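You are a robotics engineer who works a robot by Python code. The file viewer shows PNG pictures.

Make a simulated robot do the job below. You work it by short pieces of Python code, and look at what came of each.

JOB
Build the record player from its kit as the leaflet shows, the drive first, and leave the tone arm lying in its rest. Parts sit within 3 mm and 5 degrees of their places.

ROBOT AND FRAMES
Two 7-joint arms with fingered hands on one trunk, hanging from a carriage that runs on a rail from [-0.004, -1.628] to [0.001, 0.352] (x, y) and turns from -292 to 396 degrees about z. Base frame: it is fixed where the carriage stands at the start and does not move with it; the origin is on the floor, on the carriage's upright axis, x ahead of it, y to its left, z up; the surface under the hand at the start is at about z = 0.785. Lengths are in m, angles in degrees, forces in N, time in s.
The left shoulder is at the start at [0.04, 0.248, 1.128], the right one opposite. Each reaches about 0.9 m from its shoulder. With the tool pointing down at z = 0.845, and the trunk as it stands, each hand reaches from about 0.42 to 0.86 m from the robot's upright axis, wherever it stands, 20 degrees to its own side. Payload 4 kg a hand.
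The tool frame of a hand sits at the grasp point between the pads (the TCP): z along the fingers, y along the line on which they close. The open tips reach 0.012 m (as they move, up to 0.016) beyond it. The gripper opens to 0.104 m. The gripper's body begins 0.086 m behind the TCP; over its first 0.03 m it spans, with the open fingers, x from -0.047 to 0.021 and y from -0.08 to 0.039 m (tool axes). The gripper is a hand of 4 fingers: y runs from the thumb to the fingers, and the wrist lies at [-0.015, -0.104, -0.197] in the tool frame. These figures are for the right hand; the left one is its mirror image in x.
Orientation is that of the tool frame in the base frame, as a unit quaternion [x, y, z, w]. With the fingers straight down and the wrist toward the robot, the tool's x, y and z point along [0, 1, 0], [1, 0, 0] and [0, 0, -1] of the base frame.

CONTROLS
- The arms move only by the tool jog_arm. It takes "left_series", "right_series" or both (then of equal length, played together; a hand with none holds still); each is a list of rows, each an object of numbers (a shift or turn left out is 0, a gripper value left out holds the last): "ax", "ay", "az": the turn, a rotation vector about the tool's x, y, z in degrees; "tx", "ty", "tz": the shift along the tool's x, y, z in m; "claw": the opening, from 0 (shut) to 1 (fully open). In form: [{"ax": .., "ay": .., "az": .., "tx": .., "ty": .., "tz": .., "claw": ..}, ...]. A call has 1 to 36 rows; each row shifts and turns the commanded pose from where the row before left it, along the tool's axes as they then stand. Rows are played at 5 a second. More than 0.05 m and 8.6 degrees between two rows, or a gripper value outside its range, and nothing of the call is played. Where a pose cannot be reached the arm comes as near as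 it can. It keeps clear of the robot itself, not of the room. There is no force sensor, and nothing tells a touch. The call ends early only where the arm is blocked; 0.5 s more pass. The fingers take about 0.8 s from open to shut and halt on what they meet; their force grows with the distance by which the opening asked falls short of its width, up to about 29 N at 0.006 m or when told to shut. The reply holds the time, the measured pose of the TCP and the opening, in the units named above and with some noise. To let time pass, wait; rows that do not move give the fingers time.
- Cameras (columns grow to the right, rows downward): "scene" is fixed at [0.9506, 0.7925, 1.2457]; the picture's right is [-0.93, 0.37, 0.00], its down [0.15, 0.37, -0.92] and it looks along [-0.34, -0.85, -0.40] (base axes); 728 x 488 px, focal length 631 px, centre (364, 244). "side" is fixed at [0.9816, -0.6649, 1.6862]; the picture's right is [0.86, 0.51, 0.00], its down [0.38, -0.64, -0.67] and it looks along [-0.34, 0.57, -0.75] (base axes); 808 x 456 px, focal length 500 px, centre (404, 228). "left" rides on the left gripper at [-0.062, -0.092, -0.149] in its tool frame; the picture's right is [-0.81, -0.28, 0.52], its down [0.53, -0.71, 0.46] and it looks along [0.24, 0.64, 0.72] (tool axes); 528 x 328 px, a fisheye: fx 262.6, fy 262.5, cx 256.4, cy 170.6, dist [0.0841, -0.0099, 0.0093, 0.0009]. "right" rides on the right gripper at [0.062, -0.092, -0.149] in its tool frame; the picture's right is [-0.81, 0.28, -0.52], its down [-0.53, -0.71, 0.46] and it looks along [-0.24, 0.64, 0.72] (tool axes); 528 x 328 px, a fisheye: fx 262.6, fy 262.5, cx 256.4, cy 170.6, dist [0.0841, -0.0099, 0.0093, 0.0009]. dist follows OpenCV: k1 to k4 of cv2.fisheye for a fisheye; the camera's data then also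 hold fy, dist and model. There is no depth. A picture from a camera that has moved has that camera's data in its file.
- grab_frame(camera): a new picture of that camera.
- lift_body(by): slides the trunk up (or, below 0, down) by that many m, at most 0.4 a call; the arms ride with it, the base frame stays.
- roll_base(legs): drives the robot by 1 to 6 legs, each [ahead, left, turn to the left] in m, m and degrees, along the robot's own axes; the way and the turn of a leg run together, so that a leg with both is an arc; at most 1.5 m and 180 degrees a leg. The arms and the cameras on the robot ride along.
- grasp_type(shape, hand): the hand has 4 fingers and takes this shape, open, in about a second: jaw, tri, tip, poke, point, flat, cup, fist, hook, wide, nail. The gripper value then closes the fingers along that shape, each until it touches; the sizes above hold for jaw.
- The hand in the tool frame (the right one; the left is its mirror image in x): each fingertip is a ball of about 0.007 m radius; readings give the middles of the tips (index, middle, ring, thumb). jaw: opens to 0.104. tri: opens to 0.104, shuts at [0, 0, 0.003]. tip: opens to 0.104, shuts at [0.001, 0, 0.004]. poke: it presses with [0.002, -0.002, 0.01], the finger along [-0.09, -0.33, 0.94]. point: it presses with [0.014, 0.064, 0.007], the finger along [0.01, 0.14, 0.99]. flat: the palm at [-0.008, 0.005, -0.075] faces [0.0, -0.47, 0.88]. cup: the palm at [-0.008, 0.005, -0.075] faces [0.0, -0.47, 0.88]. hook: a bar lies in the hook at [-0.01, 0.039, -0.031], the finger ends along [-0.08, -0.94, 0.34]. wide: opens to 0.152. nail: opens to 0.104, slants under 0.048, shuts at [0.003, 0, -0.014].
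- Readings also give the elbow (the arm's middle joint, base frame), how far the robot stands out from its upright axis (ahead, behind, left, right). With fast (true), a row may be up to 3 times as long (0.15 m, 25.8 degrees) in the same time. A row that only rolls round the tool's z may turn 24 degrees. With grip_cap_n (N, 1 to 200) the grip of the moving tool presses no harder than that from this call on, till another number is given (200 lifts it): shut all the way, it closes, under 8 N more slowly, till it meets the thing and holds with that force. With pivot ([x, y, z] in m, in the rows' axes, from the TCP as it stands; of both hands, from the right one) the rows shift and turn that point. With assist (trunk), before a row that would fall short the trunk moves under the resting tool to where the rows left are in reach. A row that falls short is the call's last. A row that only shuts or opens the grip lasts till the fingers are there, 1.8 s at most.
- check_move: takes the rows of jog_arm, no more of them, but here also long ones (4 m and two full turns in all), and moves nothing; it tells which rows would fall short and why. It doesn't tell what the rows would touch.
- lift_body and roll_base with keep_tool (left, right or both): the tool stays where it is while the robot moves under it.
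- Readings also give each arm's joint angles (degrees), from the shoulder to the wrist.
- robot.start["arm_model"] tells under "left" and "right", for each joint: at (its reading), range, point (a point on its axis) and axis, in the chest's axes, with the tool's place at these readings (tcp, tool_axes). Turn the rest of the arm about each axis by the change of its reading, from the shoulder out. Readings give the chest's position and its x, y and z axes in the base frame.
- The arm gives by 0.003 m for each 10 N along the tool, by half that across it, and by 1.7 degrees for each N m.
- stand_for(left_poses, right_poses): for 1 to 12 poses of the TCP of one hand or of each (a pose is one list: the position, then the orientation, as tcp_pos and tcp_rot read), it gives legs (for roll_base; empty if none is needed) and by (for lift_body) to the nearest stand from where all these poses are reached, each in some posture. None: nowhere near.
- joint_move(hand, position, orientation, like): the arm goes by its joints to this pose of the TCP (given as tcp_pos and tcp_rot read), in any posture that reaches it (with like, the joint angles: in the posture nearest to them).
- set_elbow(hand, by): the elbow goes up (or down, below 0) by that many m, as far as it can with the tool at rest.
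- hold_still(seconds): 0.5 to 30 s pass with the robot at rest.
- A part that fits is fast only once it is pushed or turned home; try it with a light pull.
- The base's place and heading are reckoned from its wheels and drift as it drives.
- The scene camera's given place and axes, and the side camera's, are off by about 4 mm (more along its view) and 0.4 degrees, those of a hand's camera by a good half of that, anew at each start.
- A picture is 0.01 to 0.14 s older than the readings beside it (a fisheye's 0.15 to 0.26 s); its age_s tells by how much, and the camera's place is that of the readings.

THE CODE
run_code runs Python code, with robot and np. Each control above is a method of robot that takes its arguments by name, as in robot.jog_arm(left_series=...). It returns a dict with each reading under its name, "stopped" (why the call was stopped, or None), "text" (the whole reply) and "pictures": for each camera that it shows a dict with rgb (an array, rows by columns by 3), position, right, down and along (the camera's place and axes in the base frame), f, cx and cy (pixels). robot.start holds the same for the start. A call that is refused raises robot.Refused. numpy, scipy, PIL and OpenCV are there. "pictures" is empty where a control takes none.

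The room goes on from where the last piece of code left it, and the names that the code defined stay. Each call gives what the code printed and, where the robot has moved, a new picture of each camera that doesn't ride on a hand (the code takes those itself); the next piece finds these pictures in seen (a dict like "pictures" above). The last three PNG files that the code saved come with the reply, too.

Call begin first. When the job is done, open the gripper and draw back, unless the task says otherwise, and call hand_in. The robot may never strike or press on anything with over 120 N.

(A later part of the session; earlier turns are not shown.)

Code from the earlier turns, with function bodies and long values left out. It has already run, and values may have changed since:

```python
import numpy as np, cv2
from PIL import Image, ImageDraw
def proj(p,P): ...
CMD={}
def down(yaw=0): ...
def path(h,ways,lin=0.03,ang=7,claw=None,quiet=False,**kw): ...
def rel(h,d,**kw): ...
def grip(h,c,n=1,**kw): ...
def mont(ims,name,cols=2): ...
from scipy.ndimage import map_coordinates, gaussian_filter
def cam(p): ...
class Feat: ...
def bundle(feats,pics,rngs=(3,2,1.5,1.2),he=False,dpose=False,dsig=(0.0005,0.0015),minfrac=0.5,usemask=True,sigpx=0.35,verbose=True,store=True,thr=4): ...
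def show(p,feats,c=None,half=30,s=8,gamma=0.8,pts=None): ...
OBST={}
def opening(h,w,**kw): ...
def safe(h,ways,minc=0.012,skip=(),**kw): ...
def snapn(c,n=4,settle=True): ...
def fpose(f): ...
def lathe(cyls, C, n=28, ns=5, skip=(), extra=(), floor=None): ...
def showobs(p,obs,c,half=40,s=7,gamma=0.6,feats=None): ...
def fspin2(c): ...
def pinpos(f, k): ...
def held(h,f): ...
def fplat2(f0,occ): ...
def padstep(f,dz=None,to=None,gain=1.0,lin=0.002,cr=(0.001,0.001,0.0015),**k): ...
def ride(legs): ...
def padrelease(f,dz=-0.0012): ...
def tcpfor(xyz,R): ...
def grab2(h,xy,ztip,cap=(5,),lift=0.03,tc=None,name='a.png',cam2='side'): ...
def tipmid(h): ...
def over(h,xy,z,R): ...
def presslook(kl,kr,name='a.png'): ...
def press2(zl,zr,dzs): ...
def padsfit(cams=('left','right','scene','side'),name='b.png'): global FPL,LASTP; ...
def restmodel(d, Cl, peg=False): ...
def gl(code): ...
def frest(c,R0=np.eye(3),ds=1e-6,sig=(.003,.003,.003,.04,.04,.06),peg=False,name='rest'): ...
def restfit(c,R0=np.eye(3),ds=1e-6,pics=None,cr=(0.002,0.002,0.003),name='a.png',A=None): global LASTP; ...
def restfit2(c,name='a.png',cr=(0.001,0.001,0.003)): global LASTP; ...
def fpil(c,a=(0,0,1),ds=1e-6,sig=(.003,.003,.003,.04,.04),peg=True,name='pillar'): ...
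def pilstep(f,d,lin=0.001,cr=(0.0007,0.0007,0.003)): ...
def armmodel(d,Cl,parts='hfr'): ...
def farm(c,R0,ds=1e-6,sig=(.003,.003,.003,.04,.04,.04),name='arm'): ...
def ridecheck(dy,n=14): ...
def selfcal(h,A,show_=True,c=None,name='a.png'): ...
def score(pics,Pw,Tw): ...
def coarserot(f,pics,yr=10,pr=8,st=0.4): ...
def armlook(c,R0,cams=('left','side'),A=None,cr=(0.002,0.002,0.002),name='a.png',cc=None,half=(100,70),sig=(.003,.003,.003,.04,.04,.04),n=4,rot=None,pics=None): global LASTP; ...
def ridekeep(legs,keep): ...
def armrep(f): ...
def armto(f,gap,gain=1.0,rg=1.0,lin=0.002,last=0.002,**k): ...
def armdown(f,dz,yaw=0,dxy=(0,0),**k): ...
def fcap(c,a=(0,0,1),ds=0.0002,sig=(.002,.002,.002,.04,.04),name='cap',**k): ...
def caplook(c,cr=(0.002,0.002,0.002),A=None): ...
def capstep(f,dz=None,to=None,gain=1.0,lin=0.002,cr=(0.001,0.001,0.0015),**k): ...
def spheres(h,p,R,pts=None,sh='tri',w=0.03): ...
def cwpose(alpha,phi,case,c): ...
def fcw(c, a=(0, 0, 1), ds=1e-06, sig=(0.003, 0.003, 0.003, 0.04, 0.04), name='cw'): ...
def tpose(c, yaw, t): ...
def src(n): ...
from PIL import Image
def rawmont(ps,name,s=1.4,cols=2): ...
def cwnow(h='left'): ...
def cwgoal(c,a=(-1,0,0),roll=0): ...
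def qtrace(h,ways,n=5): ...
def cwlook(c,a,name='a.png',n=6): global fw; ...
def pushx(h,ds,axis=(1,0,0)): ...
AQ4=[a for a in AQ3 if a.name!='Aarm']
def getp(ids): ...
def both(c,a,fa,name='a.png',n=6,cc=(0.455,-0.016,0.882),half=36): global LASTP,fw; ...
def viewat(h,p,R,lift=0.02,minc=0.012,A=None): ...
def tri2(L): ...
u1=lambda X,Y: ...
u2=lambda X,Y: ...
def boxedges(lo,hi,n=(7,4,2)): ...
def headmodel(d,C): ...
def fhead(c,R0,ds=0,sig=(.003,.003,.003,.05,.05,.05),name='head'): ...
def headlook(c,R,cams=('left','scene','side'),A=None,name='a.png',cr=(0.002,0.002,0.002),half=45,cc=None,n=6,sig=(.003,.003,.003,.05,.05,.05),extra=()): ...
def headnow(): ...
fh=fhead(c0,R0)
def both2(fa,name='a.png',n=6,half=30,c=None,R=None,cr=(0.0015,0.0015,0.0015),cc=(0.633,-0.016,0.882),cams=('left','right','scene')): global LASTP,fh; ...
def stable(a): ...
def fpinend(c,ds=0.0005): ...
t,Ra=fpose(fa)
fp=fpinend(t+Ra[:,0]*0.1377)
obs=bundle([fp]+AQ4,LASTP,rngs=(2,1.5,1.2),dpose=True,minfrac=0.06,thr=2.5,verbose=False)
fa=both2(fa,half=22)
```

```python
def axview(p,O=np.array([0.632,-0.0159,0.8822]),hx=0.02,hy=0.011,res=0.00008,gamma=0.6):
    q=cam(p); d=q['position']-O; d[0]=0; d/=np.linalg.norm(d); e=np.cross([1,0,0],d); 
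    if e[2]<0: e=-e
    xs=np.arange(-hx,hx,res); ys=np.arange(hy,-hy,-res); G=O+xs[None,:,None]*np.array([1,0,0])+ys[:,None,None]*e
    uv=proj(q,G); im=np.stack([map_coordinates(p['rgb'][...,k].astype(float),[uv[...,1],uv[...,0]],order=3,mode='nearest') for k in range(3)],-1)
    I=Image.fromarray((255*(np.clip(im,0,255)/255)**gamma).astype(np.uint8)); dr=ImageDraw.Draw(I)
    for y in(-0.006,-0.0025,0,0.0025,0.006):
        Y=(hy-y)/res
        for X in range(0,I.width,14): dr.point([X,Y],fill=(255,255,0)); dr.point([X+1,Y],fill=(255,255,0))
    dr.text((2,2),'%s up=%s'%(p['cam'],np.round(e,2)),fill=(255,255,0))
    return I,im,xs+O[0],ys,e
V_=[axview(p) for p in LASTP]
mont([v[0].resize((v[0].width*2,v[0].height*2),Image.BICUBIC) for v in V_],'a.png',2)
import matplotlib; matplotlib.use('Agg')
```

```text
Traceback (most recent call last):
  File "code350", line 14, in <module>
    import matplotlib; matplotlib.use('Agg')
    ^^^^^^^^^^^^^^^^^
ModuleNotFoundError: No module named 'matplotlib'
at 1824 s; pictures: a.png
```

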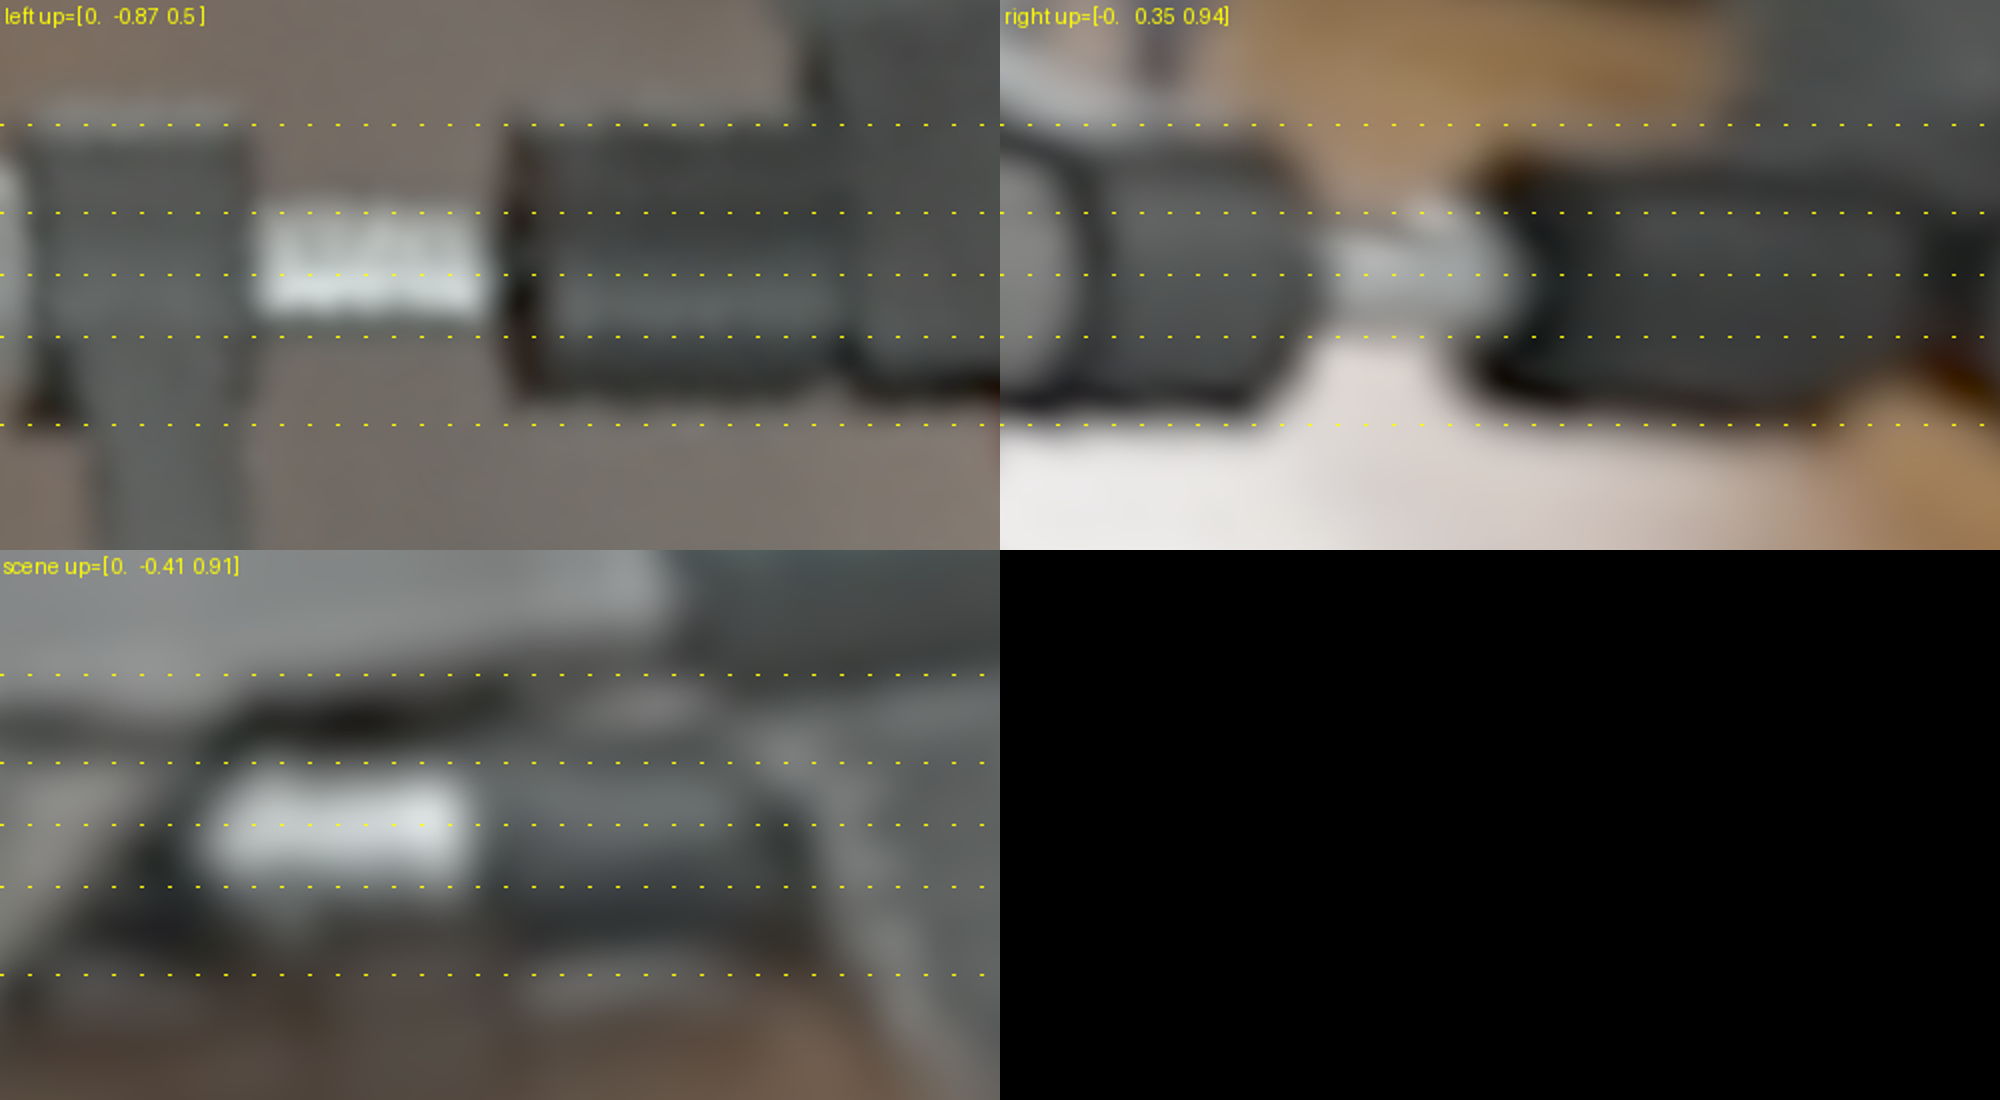

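```python
def axshow(P,name='a.png',**k):
    V_=[axview(p,**k) for p in P]; mont([v[0].resize((int(v[0].width*1.4),int(v[0].height*1.4)),Image.BICUBIC) for v in V_],name,2)
rel('left',[0,0.00035,0.0001],lin=0.001,quiet=True)
pushx('left',[-0.001,-0.002,-0.003,-0.004])
fa=both2(fa,half=22,name=None); axshow(LASTP)
```

```text
d -1.0 err [-2.1 -0.7 -2.1] fk [-1.1  1.  -1.9] rot [ 0.1  0.5 -0.2] tips [[-8.3, 13.5, 3.9], [1.4, -14.3, 2.3]] w 0.0104
d -2.0 err [-1.4  0.2 -1.1] fk [-0.4  1.5 -1.3] rot [ 0.1  0.5 -0.2] tips [[-8.3, 13.5, 3.9], [0.6, -14.3, 2.4]] w 0.0119
d -3.0 err [-2.  -0.5 -1.5] fk [-0.9  1.4 -1.4] rot [ 0.1  0.5 -0.2] tips [[-8.3, 13.5, 3.9], [0.6, -14.3, 2.4]] w 0.013
d -4.0 err [-2.   0.9 -1.3] fk [-1.3  1.  -1.1] rot [ 0.1  0.5 -0.2] tips [[-8.3, 13.5, 3.9], [0.6, -14.3, 2.4]] w 0.013
arm [493.32 -15.54 882.27] yaw 0.10 pitch(up) 0.19 roll -0.86 [145, 64, 149] [('left', [-1.8, 0.9, 0.6]), ('right', [-4.5, 1.6, 3.1])]
coarse [-0.7  0.   0.7]
head [628.02 -15.04 883.04] rot [ 0.92  0.96 -2.02] n [59, 56, 34]
dpose [('left', [-1.8, 0.9, 0.5, 2.6, 0.8, -2.5]), ('right', [-4.5, 1.5, 3.3, 1.4, 0.9, 0.8])]
pin tip [630.52 -15.3  882.72] mouth [628.02 -15.04 883.04] held [-27.6  -0.9   7.4] [[-0.0093, 0.0129, 0.0041], [0.01, 0.0122, 0.0041], [0.0253, -0.0044, -0.0657], [0.0006, -0.0143, 0.0024]] 0.0131
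at 1829 s; pictures: scene, side, a.png
```

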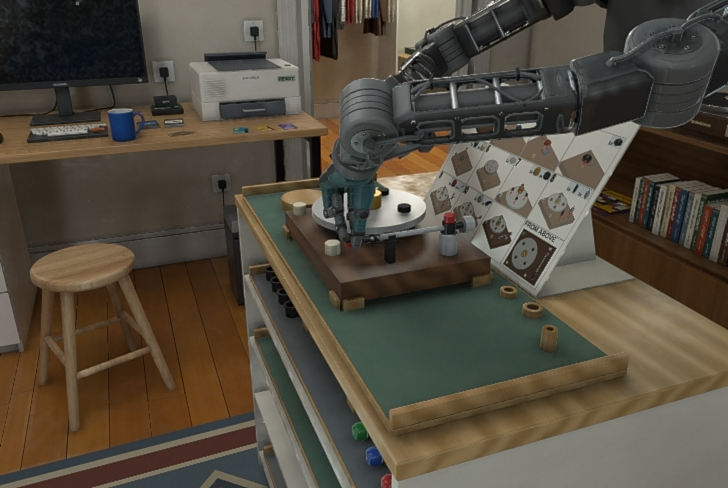

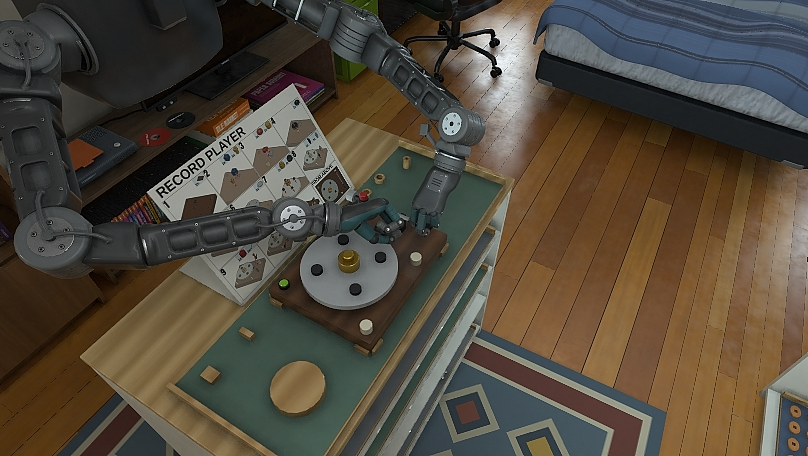

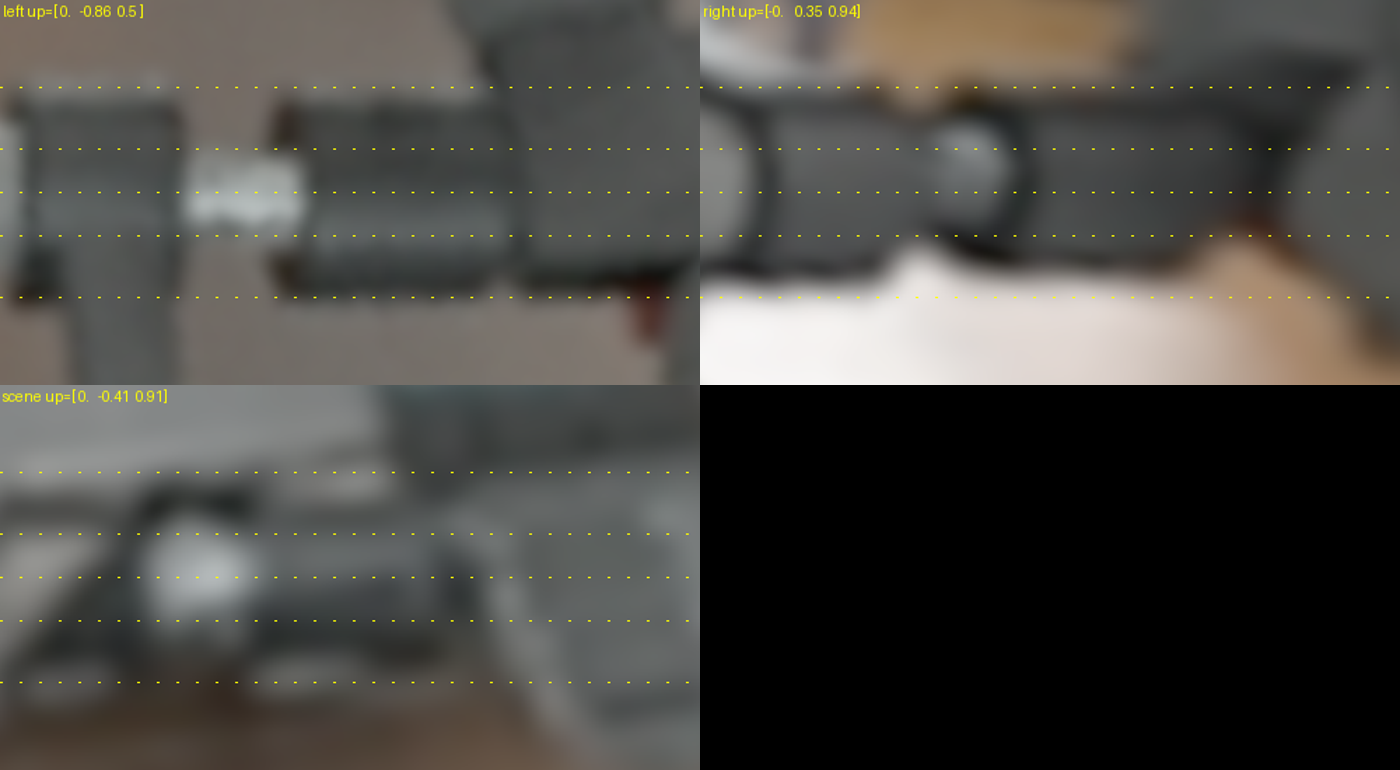

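```python
rel('left',[-0.0005,-0.0005,-0.0006],lin=0.001,quiet=True)
pushx('left',[-0.0015,-0.003,-0.0045,-0.0055])
fa=both2(fa,half=22,name=None); axshow(LASTP)
```

```text
d -1.5 err [-1.2 -0.2 -1.1] fk [-0.7  0.4 -0.6] rot [ 0.1  0.5 -0.2] tips [[-9.3, 12.9, 4.1], [0.6, -14.3, 2.4]] w 0.0131
d -3.0 err [-1.3 -1.1 -0.2] fk [-1.4 -0.2 -0.8] rot [-0.   0.3 -0.2] tips [[-9.3, 12.9, 4.1], [0.6, -14.3, 2.4]] w 0.0129
d -4.5 err [-1.9 -0.7 -1.4] fk [-1.5 -0.1 -1.3] rot [-0.   0.3 -0.2] tips [[-9.3, 12.9, 4.1], [0.6, -14.3, 2.4]] w 0.0129
d -5.5 err [-0.4 -0.5 -0.9] fk [-1.3  0.7 -0.9] rot [-0.   0.3 -0.2] tips [[-9.3, 12.9, 4.1], [-0.5, -15.1, 3.3]] w 0.0119
arm [493.16 -15.74 882.05] yaw 0.06 pitch(up) 0.26 roll 0.38 [136, 58, 149] [('left', [-1.2, 0.6, 0.2]), ('right', [-4.4, 1.6, 3.1])]
coarse [0.  0.  0.7]
head [622.76 -15.7  882.58] rot [ 0.46  0.83 -0.7 ] n [62, 47, 32]
dpose [('left', [-1.2, 0.6, 0.7, 3.6, 0.8, -3.3]), ('right', [-4.4, 1.5, 3.3, 1.6, 2.0, 0.6])]
pin tip [630.36 -15.6  882.67] mouth [622.76 -15.7  882.58] held [-26.8  -0.7   7.3] [[-0.0093, 0.0129, 0.0041], [0.0095, 0.012, 0.0038], [0.0253, -0.0044, -0.0657], [-0.0005, -0.0151, 0.0033]] 0.0119
at 1834 s; pictures: scene, side, a.png
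```

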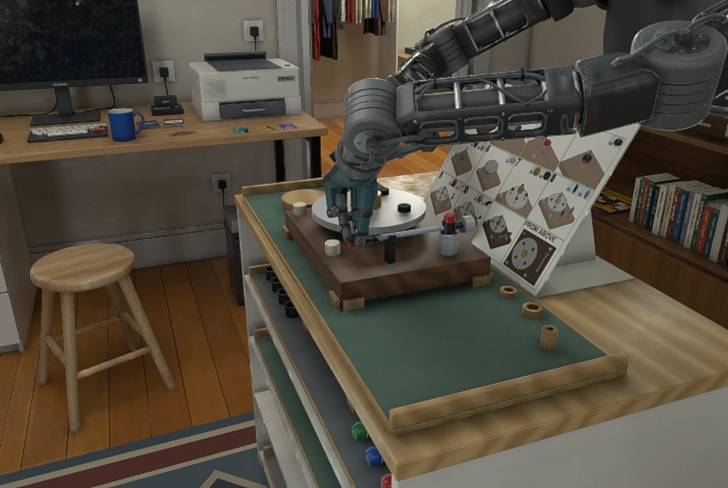

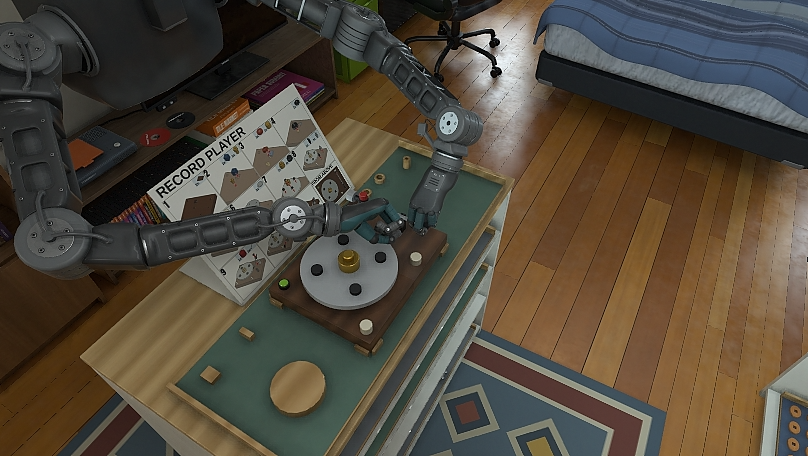

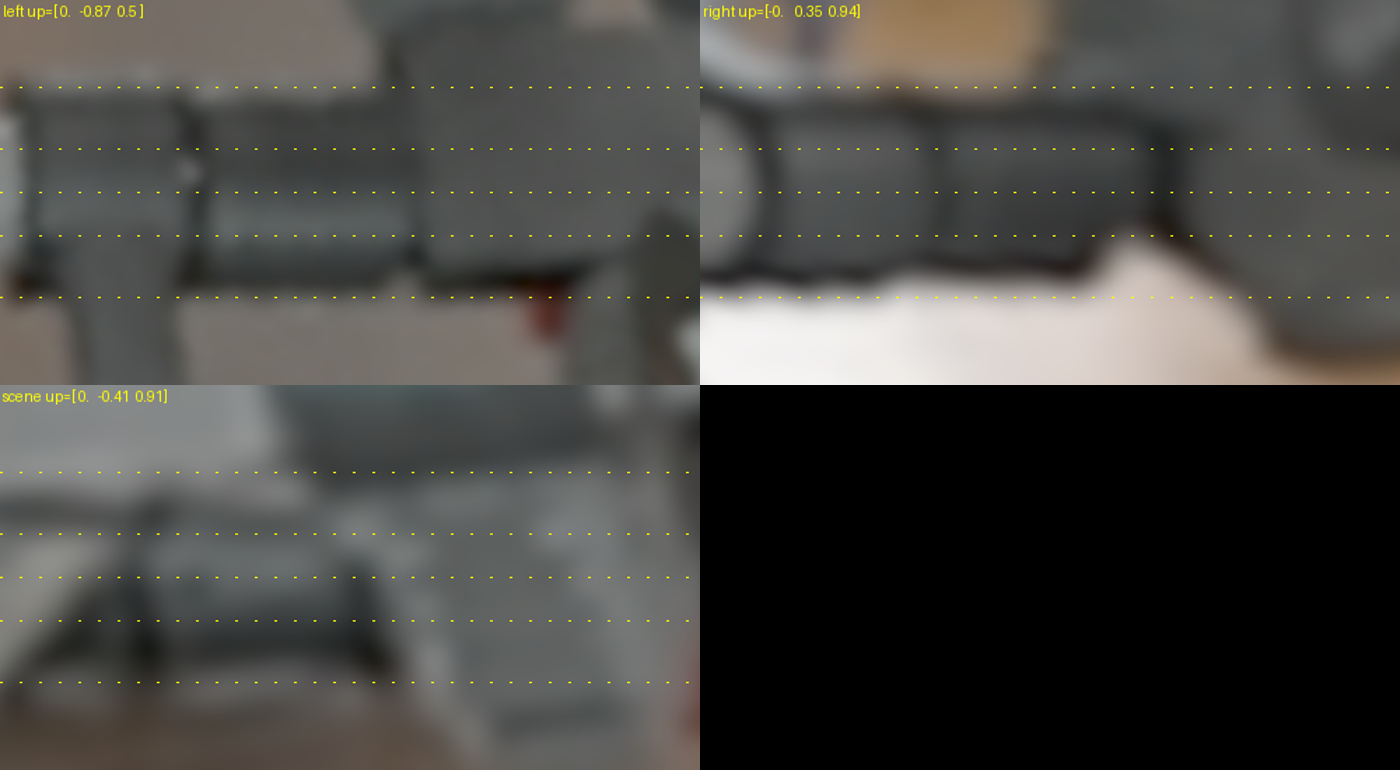

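```python
grip('left',0,n=3,grip_cap_n=11)
rel('left',[0,0,-0.0003],lin=0.001,quiet=True)
pushx('left',[-0.001,-0.002,-0.003,-0.004,-0.005])
fa=both2(fa,half=22,name=None,c=np.array([0.6215,-0.0157,0.8823])); axshow(LASTP,hx=0.024,hy=0.013,res=0.0001)
```

```text
left width 0.0108 tips [[-0.0076, 0.0124, 0.0029], [0.0078, 0.0124, 0.0036], [0.0253, -0.0044, -0.0657], [-0.0002, -0.0146, 0.0032]] None
d -1.0 err [-1.7  0.6 -1.7] fk [-1.   0.8 -0.4] rot [-0.   0.3 -0.2] tips [[-7.6, 12.4, 2.9], [1.3, -13.8, 2.6]] w 0.0116
d -2.0 err [-1.3 -0.2 -1.5] fk [-1.2 -0.1 -0.6] rot [-0.   0.3 -0.2] tips [[-9.9, 11.8, 4.0], [-0.7, -14.1, 3.2]] w 0.0115
d -3.0 err [-0.5  0.1 -1.4] fk [-0.4 -0.4  0. ] rot [-0.1  0.2 -0.2] tips [[-9.9, 11.8, 4.0], [-0.7, -14.1, 3.2]] w 0.0115
d -4.0 err [ 0.1  0.2 -1.6] fk [ 1.2  0.4 -0.9] rot [-0.   0.2 -0. ] tips [[-9.9, 11.8, 4.0], [1.2, -14.0, 3.0]] w 0.0115
d -5.0 err [ 2.5 -1.1 -0.3] fk [ 2.6  0.5 -0.5] rot [-0.   0.1 -0. ] tips [[-9.9, 11.8, 4.0], [0.2, -14.0, 3.3]] w 0.0115
arm [492.37 -15.88 881.75] yaw 0.08 pitch(up) 0.31 roll 0.58 [132, 54, 142] [('left', [1.5, 0.5, 0.1]), ('right', [-3.5, 1.3, 3.5])]
coarse [ 0.  -0.7  0. ]
head [621.63 -16.41 881.91] rot [ 0.86 -0.26  0.59] n [44, 40, 34]
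dpose [('left', [1.5, 0.5, 0.7, 3.3, -1.9, -1.0]), ('right', [-3.6, 1.3, 3.6, 1.2, 1.3, 0.3])]
pin tip [629.57 -15.68 882.49] mouth [621.63 -16.41 881.91] held [-23.   -0.    7.6] [[-0.0099, 0.0118, 0.004], [0.0083, 0.0114, 0.0034], [0.0253, -0.0044, -0.0657], [0.0002, -0.014, 0.0033]] 0.0115
at 1841 s; pictures: scene, side, a.png
```

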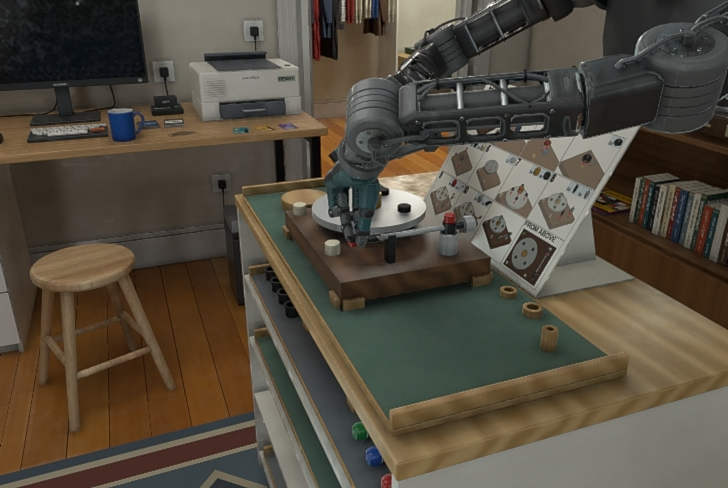

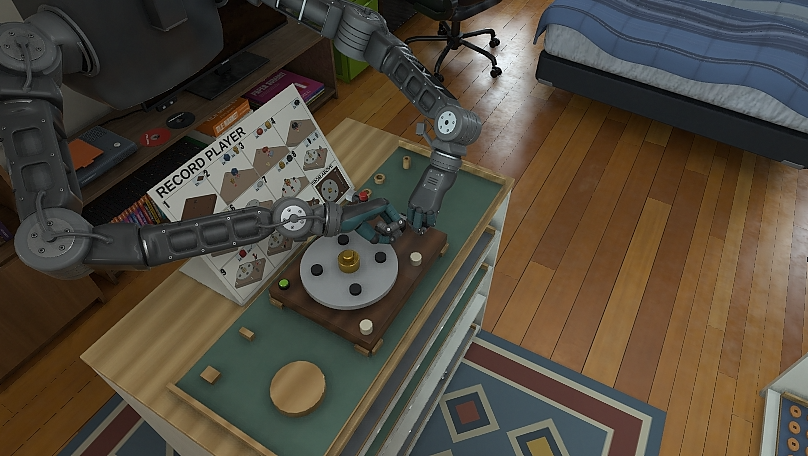

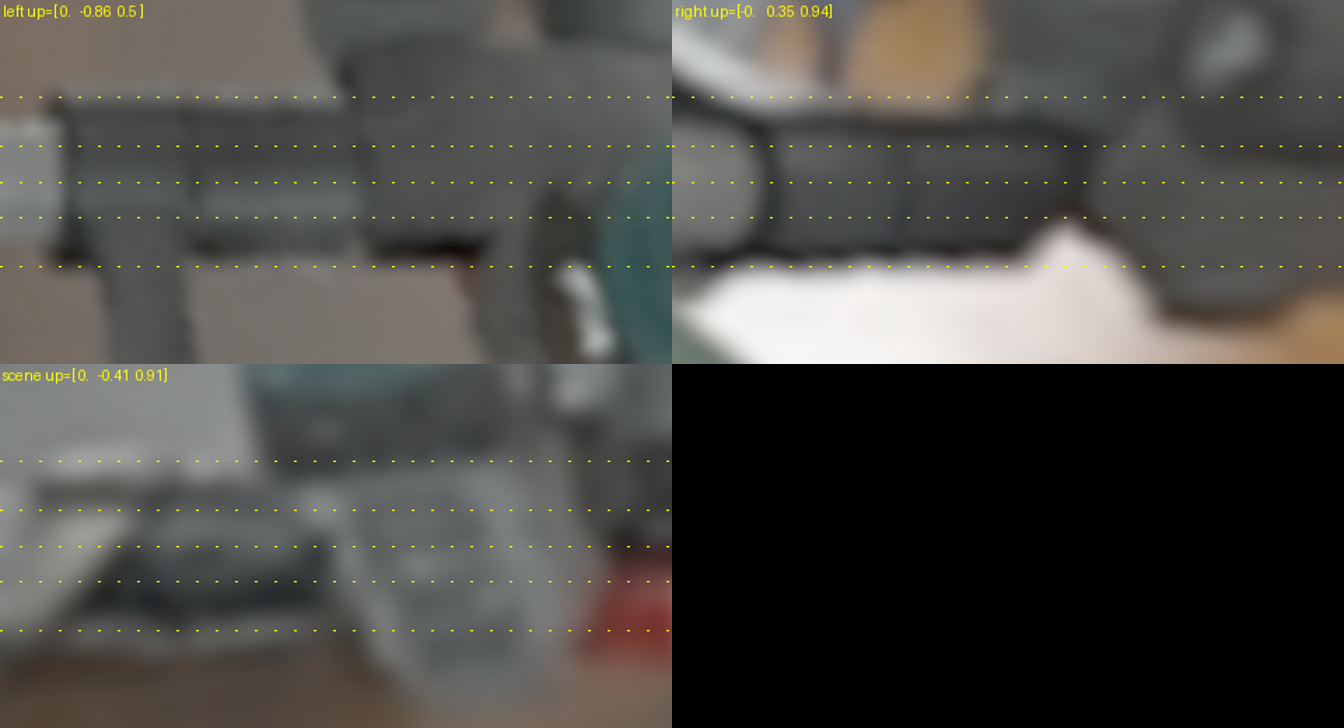

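```python
pushx('left',[0.0015,0.0032])
grip('left',0,n=4,grip_cap_n=2.5)
pushx('left',[0.0015,0.003,0.0045])
fa=both2(fa,half=22,name=None,c=np.array([0.6228,-0.0157,0.8823])); axshow(LASTP,hx=0.024,hy=0.013,res=0.0001)
```

```text
d 1.5 err [ 1.3 -1.  -0.6] fk [ 1.6 -0.7  0.1] rot [-0.   0.2 -0.1] tips [[-9.9, 11.8, 4.0], [0.2, -14.0, 3.3]] w 0.0116
d 3.2 err [-0.6 -0.7 -0.2] fk [-0.6  0.2 -0.4] rot [-0.1  0.3 -0.2] tips [[-9.9, 11.8, 4.0], [0.2, -14.0, 3.3]] w 0.0116
left width 0.013 tips [[-0.0085, 0.0135, 0.0047], [0.0098, 0.013, 0.005], [0.0248, -0.0058, -0.0617], [-0.0006, -0.0151, 0.0026]] None
d 1.5 err [-0.7 -0.3 -0.1] fk [-0.6 -0.7  0.2] rot [-0.1  0.3 -0.2] tips [[-8.5, 12.8, 3.9], [-0.6, -15.1, 2.6]] w 0.0119
d 3.0 err [-1.   0.1 -0.1] fk [-1.2  0.1 -0. ] rot [-0.1  0.3 -0.2] tips [[-8.5, 12.8, 3.9], [-0.6, -15.1, 2.6]] w 0.012
d 4.5 err [-1.5 -0.5 -2.1] fk [-2.2 -0.5 -1.5] rot [-0.1  0.5 -0.3] tips [[-8.5, 12.8, 3.9], [-1.3, -15.0, 2.2]] w 0.0124
arm [493.41 -15.71 882.06] yaw -0.07 pitch(up) 0.01 roll 0.56 [138, 63, 149] [('left', [-2.2, 0.5, 0.2]), ('right', [-5.1, 1.4, 2.8])]
coarse [-0.7 -1.4 -0.7]
head [622.46 -16.56 881.62] rot [-0.45 -0.42 -0.52] n [60, 47, 33]
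dpose [('left', [-2.2, 0.7, 1.2, 2.6, 0.2, -2.2]), ('right', [-5.1, 1.5, 2.8, 2.4, 0.7, 0.6])]
pin tip [630.61 -15.89 882.07] mouth [622.46 -16.56 881.62] held [-29.8   0.1   7.9] [[-0.0085, 0.0128, 0.0039], [0.0098, 0.013, 0.005], [0.0245, -0.0061, -0.0593], [-0.0013, -0.015, 0.0022]] 0.0124
at 1848 s; pictures: scene, side, a.png
```

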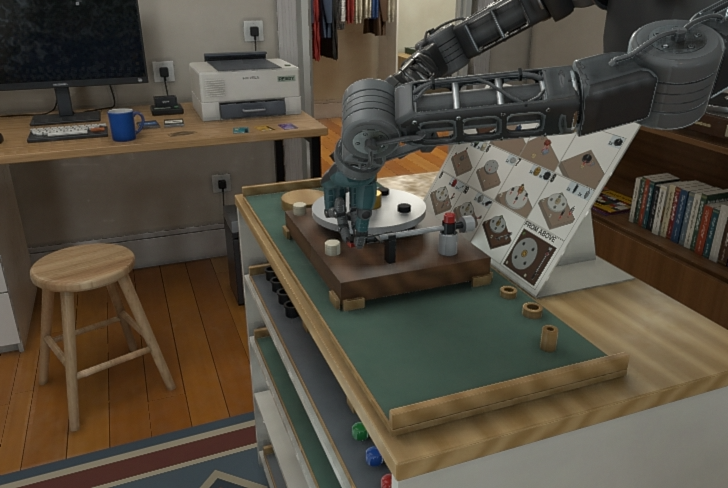

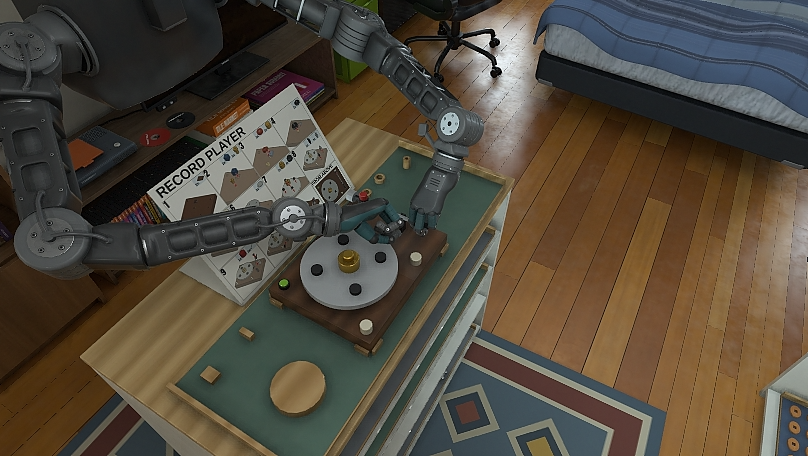

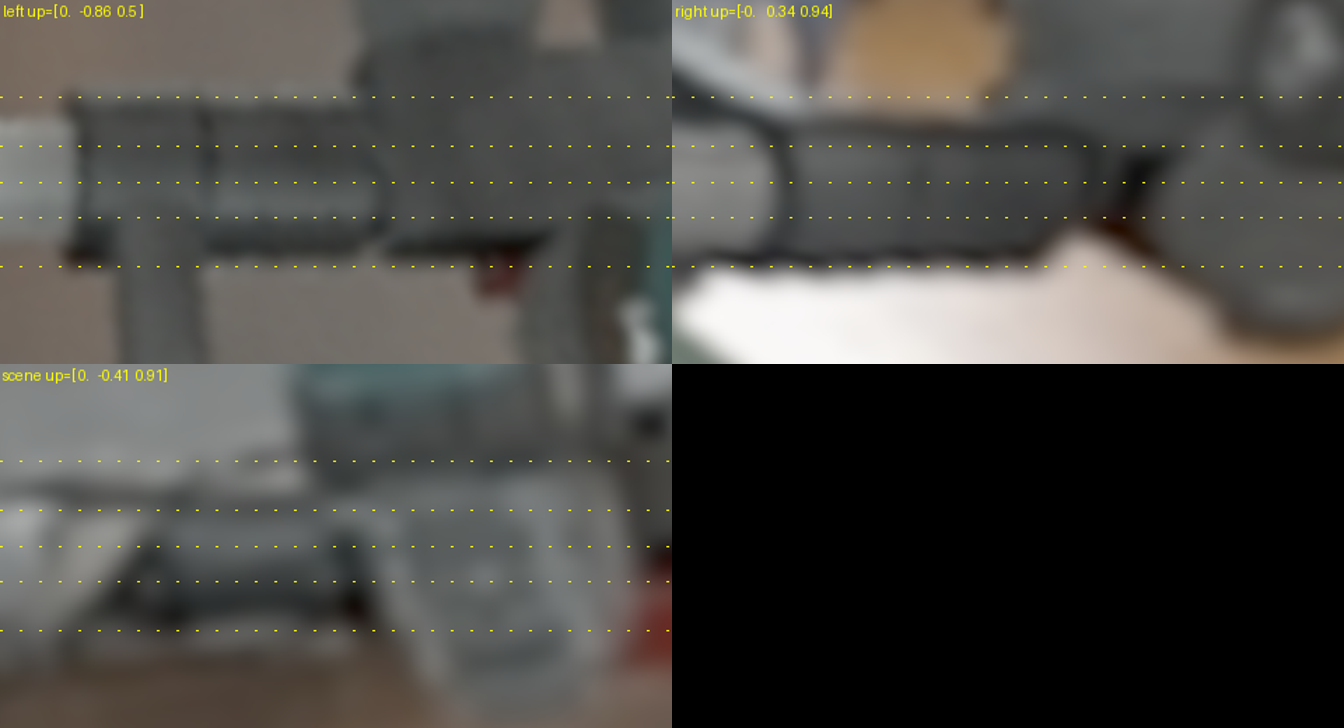

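```python
pushx('left',[-0.0012])
opening('left',0.022); opening('left',0.034)
p0=CMD['left'][0]
path('left',[(p0+[0.002,0,0.010],None,0.003),(p0+[0.004,0,0.04],None,0.01)])
fa=both2(fa,half=50,name='a.png',c=np.array([0.6222,-0.0160,0.8820]),cc=(0.632,-0.016,0.882),cams=('left','right','scene','side'))
```

```text
d -1.2 err [-0.8 -0.5 -2.1] fk [-1.8 -0.2 -1.7] rot [-0.1  0.3 -0.2] tips [[-8.5, 12.8, 3.9], [0.1, -14.6, 2.9]] w 0.0123
left width 0.0209 tips [[-0.0088, 0.0188, 0.004], [0.0086, 0.0175, 0.0042], [0.0252, -0.0076, -0.0557], [0.0006, -0.0197, 0.002]] None
left width 0.0318 tips [[-0.0089, 0.0254, 0.0044], [0.0084, 0.0243, 0.0042], [0.0252, -0.0076, -0.0557], [-0.0002, -0.0257, 0.0037]] None
left p [ 0.6542 -0.0175  0.9274] err mm [-0.9 -1.1 -2.1] rot [-0.1  0.3 -0.2] w 0.0318 elb [0.3463, 0.2237, 1.1519] J [71.3, 13.8, -69.6, 44.2, 100.6, -72.3, -68.9] chz 1.2461
arm [492.96 -14.81 882.5 ] yaw -0.30 pitch(up) -0.16 roll 1.07 [123, 59, 139, 30] [('left', [-1.3, -0.6, -1.9]), ('right', [-4.4, 1.5, 3.3])]
coarse [0. 0. 0.]
head [622.21 -15.58 881.81] rot [-0.14 -0.34 -0.63] n [71, 80, 73, 38]
dpose [('left', [-1.2, -0.5, -1.0, 4.6, -3.5, -0.1]), ('right', [-4.4, 1.6, 3.3, 1.0, 2.0, 0.9])]
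pin tip [630.16 -15.52 882.12] mouth [622.21 -15.58 881.81] held [-32.9  -0.8  47.7] [[-0.0089, 0.0254, 0.0044], [0.0084, 0.0243, 0.0042], [0.0252, -0.0076, -0.0557], [-0.0002, -0.0257, 0.0037]] 0.0318
at 1855 s; pictures: scene, side, a.png
```

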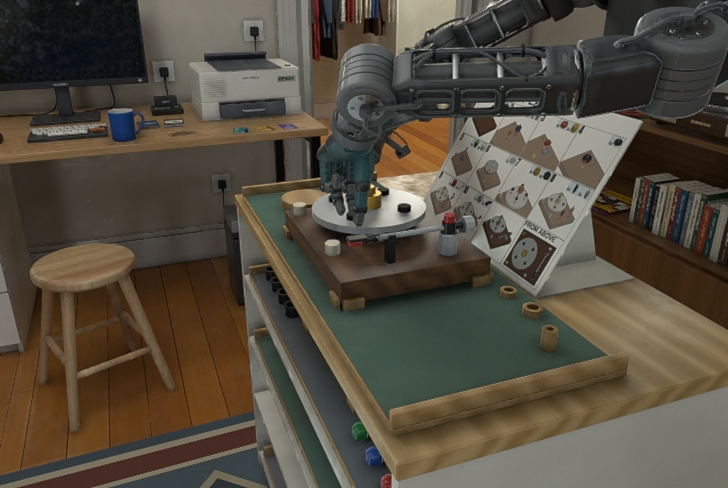

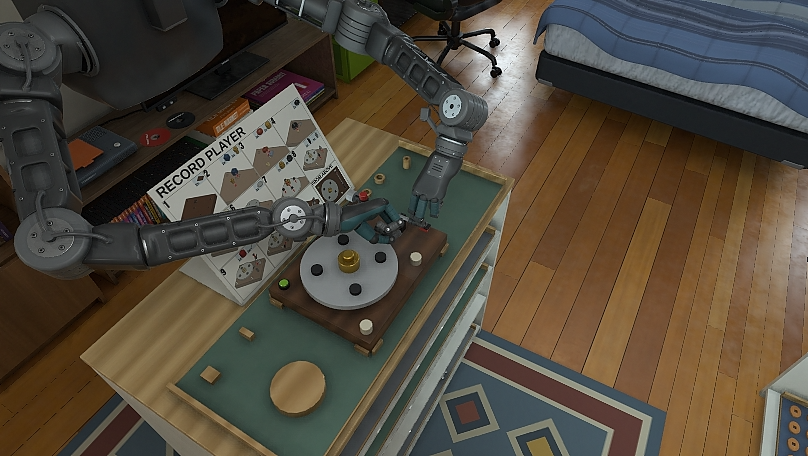

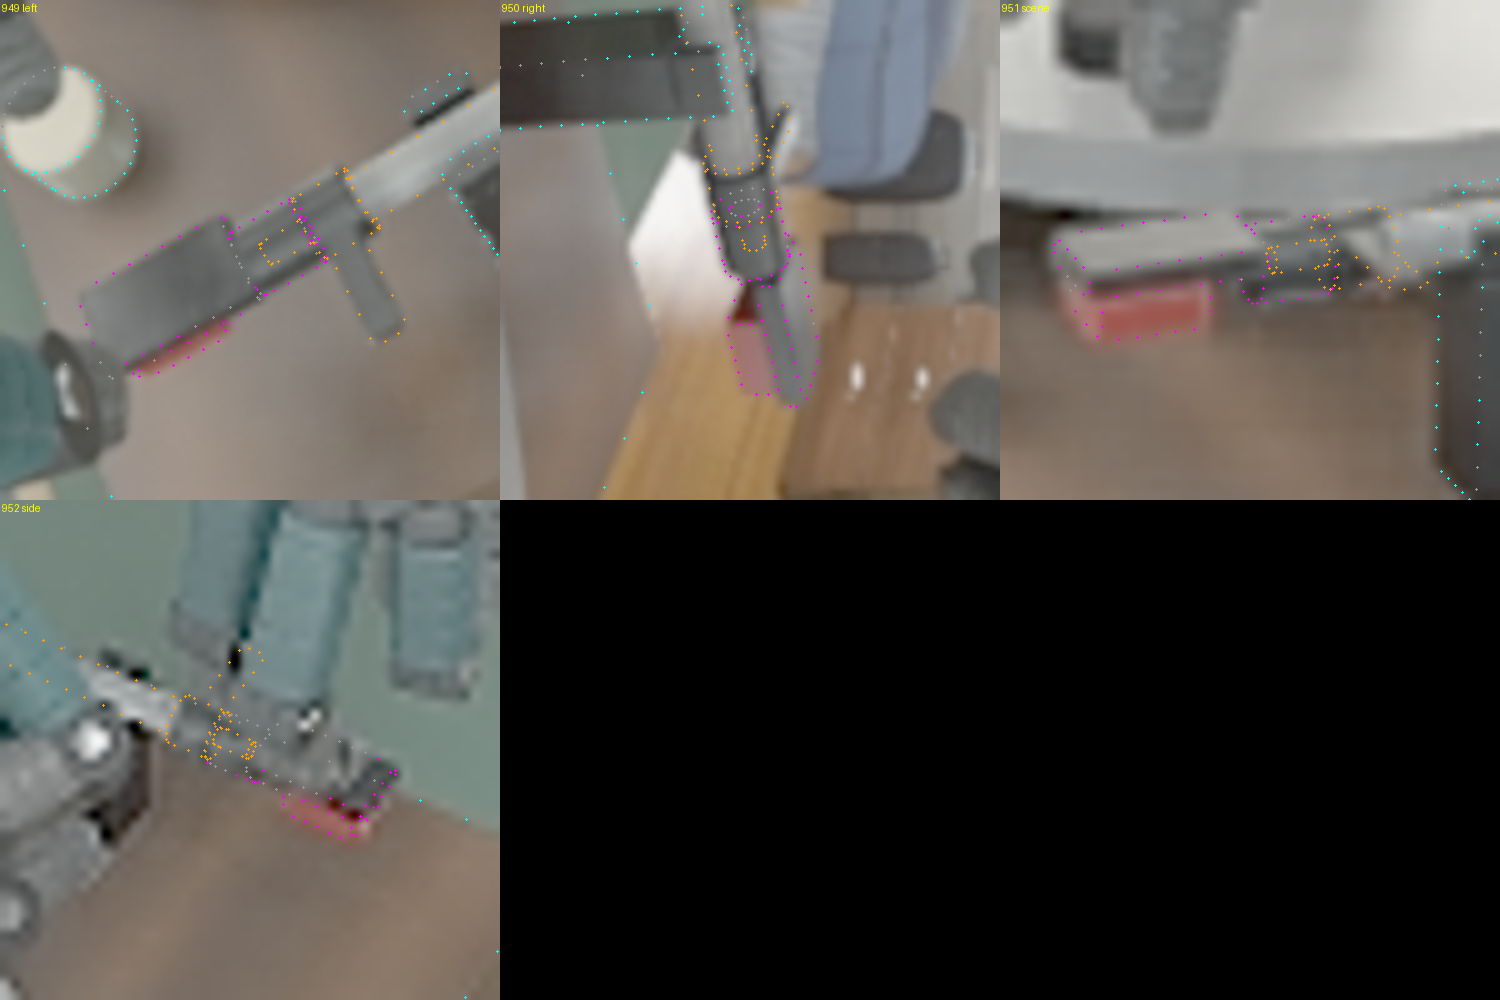

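```python
OBST['headon']=(0.647,-0.016,0.018,0.875,0.889)
p0=CMD['left'][0]
safe('left',[(p0+[-0.01,0.03,0.04],None),([0.56,0.17,1.0],down(-70))],minc=0.015,lin=0.025,ang=6)
p0=CMD['right'][0]
safe('right',[(p0+[-0.01,-0.02,0.06],None),(p0+[-0.06,-0.25,0.10],None)],minc=0.02,lin=0.025)
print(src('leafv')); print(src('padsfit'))
pl=snapn('left',6); pr=snapn('right',6); psc=snapn('scene',6); psd=snapn('side',6)
rawmont([pl,pr],'a.png',1.7)
mont([show(psc,[],c=[0.56,-0.1,0.87],half=130,s=3.6,gamma=0.8),show(psd,[],c=[0.56,-0.12,0.87],half=105,s=4.45,gamma=0.8)],'b.png',2)
```

```text
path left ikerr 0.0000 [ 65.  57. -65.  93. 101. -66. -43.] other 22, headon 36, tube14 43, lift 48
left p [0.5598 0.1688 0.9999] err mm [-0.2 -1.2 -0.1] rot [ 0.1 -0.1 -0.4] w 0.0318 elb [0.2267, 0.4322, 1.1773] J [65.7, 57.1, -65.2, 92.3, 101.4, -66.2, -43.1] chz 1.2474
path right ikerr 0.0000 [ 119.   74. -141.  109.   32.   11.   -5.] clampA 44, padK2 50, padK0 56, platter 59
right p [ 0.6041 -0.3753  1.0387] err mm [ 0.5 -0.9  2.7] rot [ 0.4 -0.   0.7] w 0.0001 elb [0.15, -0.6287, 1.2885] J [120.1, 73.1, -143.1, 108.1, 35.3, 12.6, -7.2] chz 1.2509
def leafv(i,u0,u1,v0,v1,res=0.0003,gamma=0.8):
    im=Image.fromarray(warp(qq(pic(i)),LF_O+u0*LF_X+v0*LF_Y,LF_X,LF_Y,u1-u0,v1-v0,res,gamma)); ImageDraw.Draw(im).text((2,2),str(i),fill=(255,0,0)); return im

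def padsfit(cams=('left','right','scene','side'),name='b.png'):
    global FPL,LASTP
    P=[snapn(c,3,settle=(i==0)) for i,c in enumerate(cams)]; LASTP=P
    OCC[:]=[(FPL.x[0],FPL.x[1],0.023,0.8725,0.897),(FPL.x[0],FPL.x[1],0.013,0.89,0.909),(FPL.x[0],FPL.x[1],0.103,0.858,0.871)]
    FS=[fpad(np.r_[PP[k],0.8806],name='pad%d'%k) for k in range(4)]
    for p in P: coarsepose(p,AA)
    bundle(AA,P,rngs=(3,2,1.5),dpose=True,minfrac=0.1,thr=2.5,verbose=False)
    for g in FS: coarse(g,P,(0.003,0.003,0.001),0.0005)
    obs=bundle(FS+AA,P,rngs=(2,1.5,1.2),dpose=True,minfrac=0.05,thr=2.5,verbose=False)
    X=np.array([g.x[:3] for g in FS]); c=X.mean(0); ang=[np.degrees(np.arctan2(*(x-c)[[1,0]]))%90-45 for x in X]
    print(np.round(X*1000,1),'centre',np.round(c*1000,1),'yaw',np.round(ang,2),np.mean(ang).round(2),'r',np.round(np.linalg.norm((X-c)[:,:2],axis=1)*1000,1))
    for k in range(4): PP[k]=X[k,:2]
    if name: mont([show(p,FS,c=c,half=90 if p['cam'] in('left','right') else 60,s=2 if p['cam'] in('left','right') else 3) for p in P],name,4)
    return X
at 1862 s; pictures: scene, side, a.png, b.png
```

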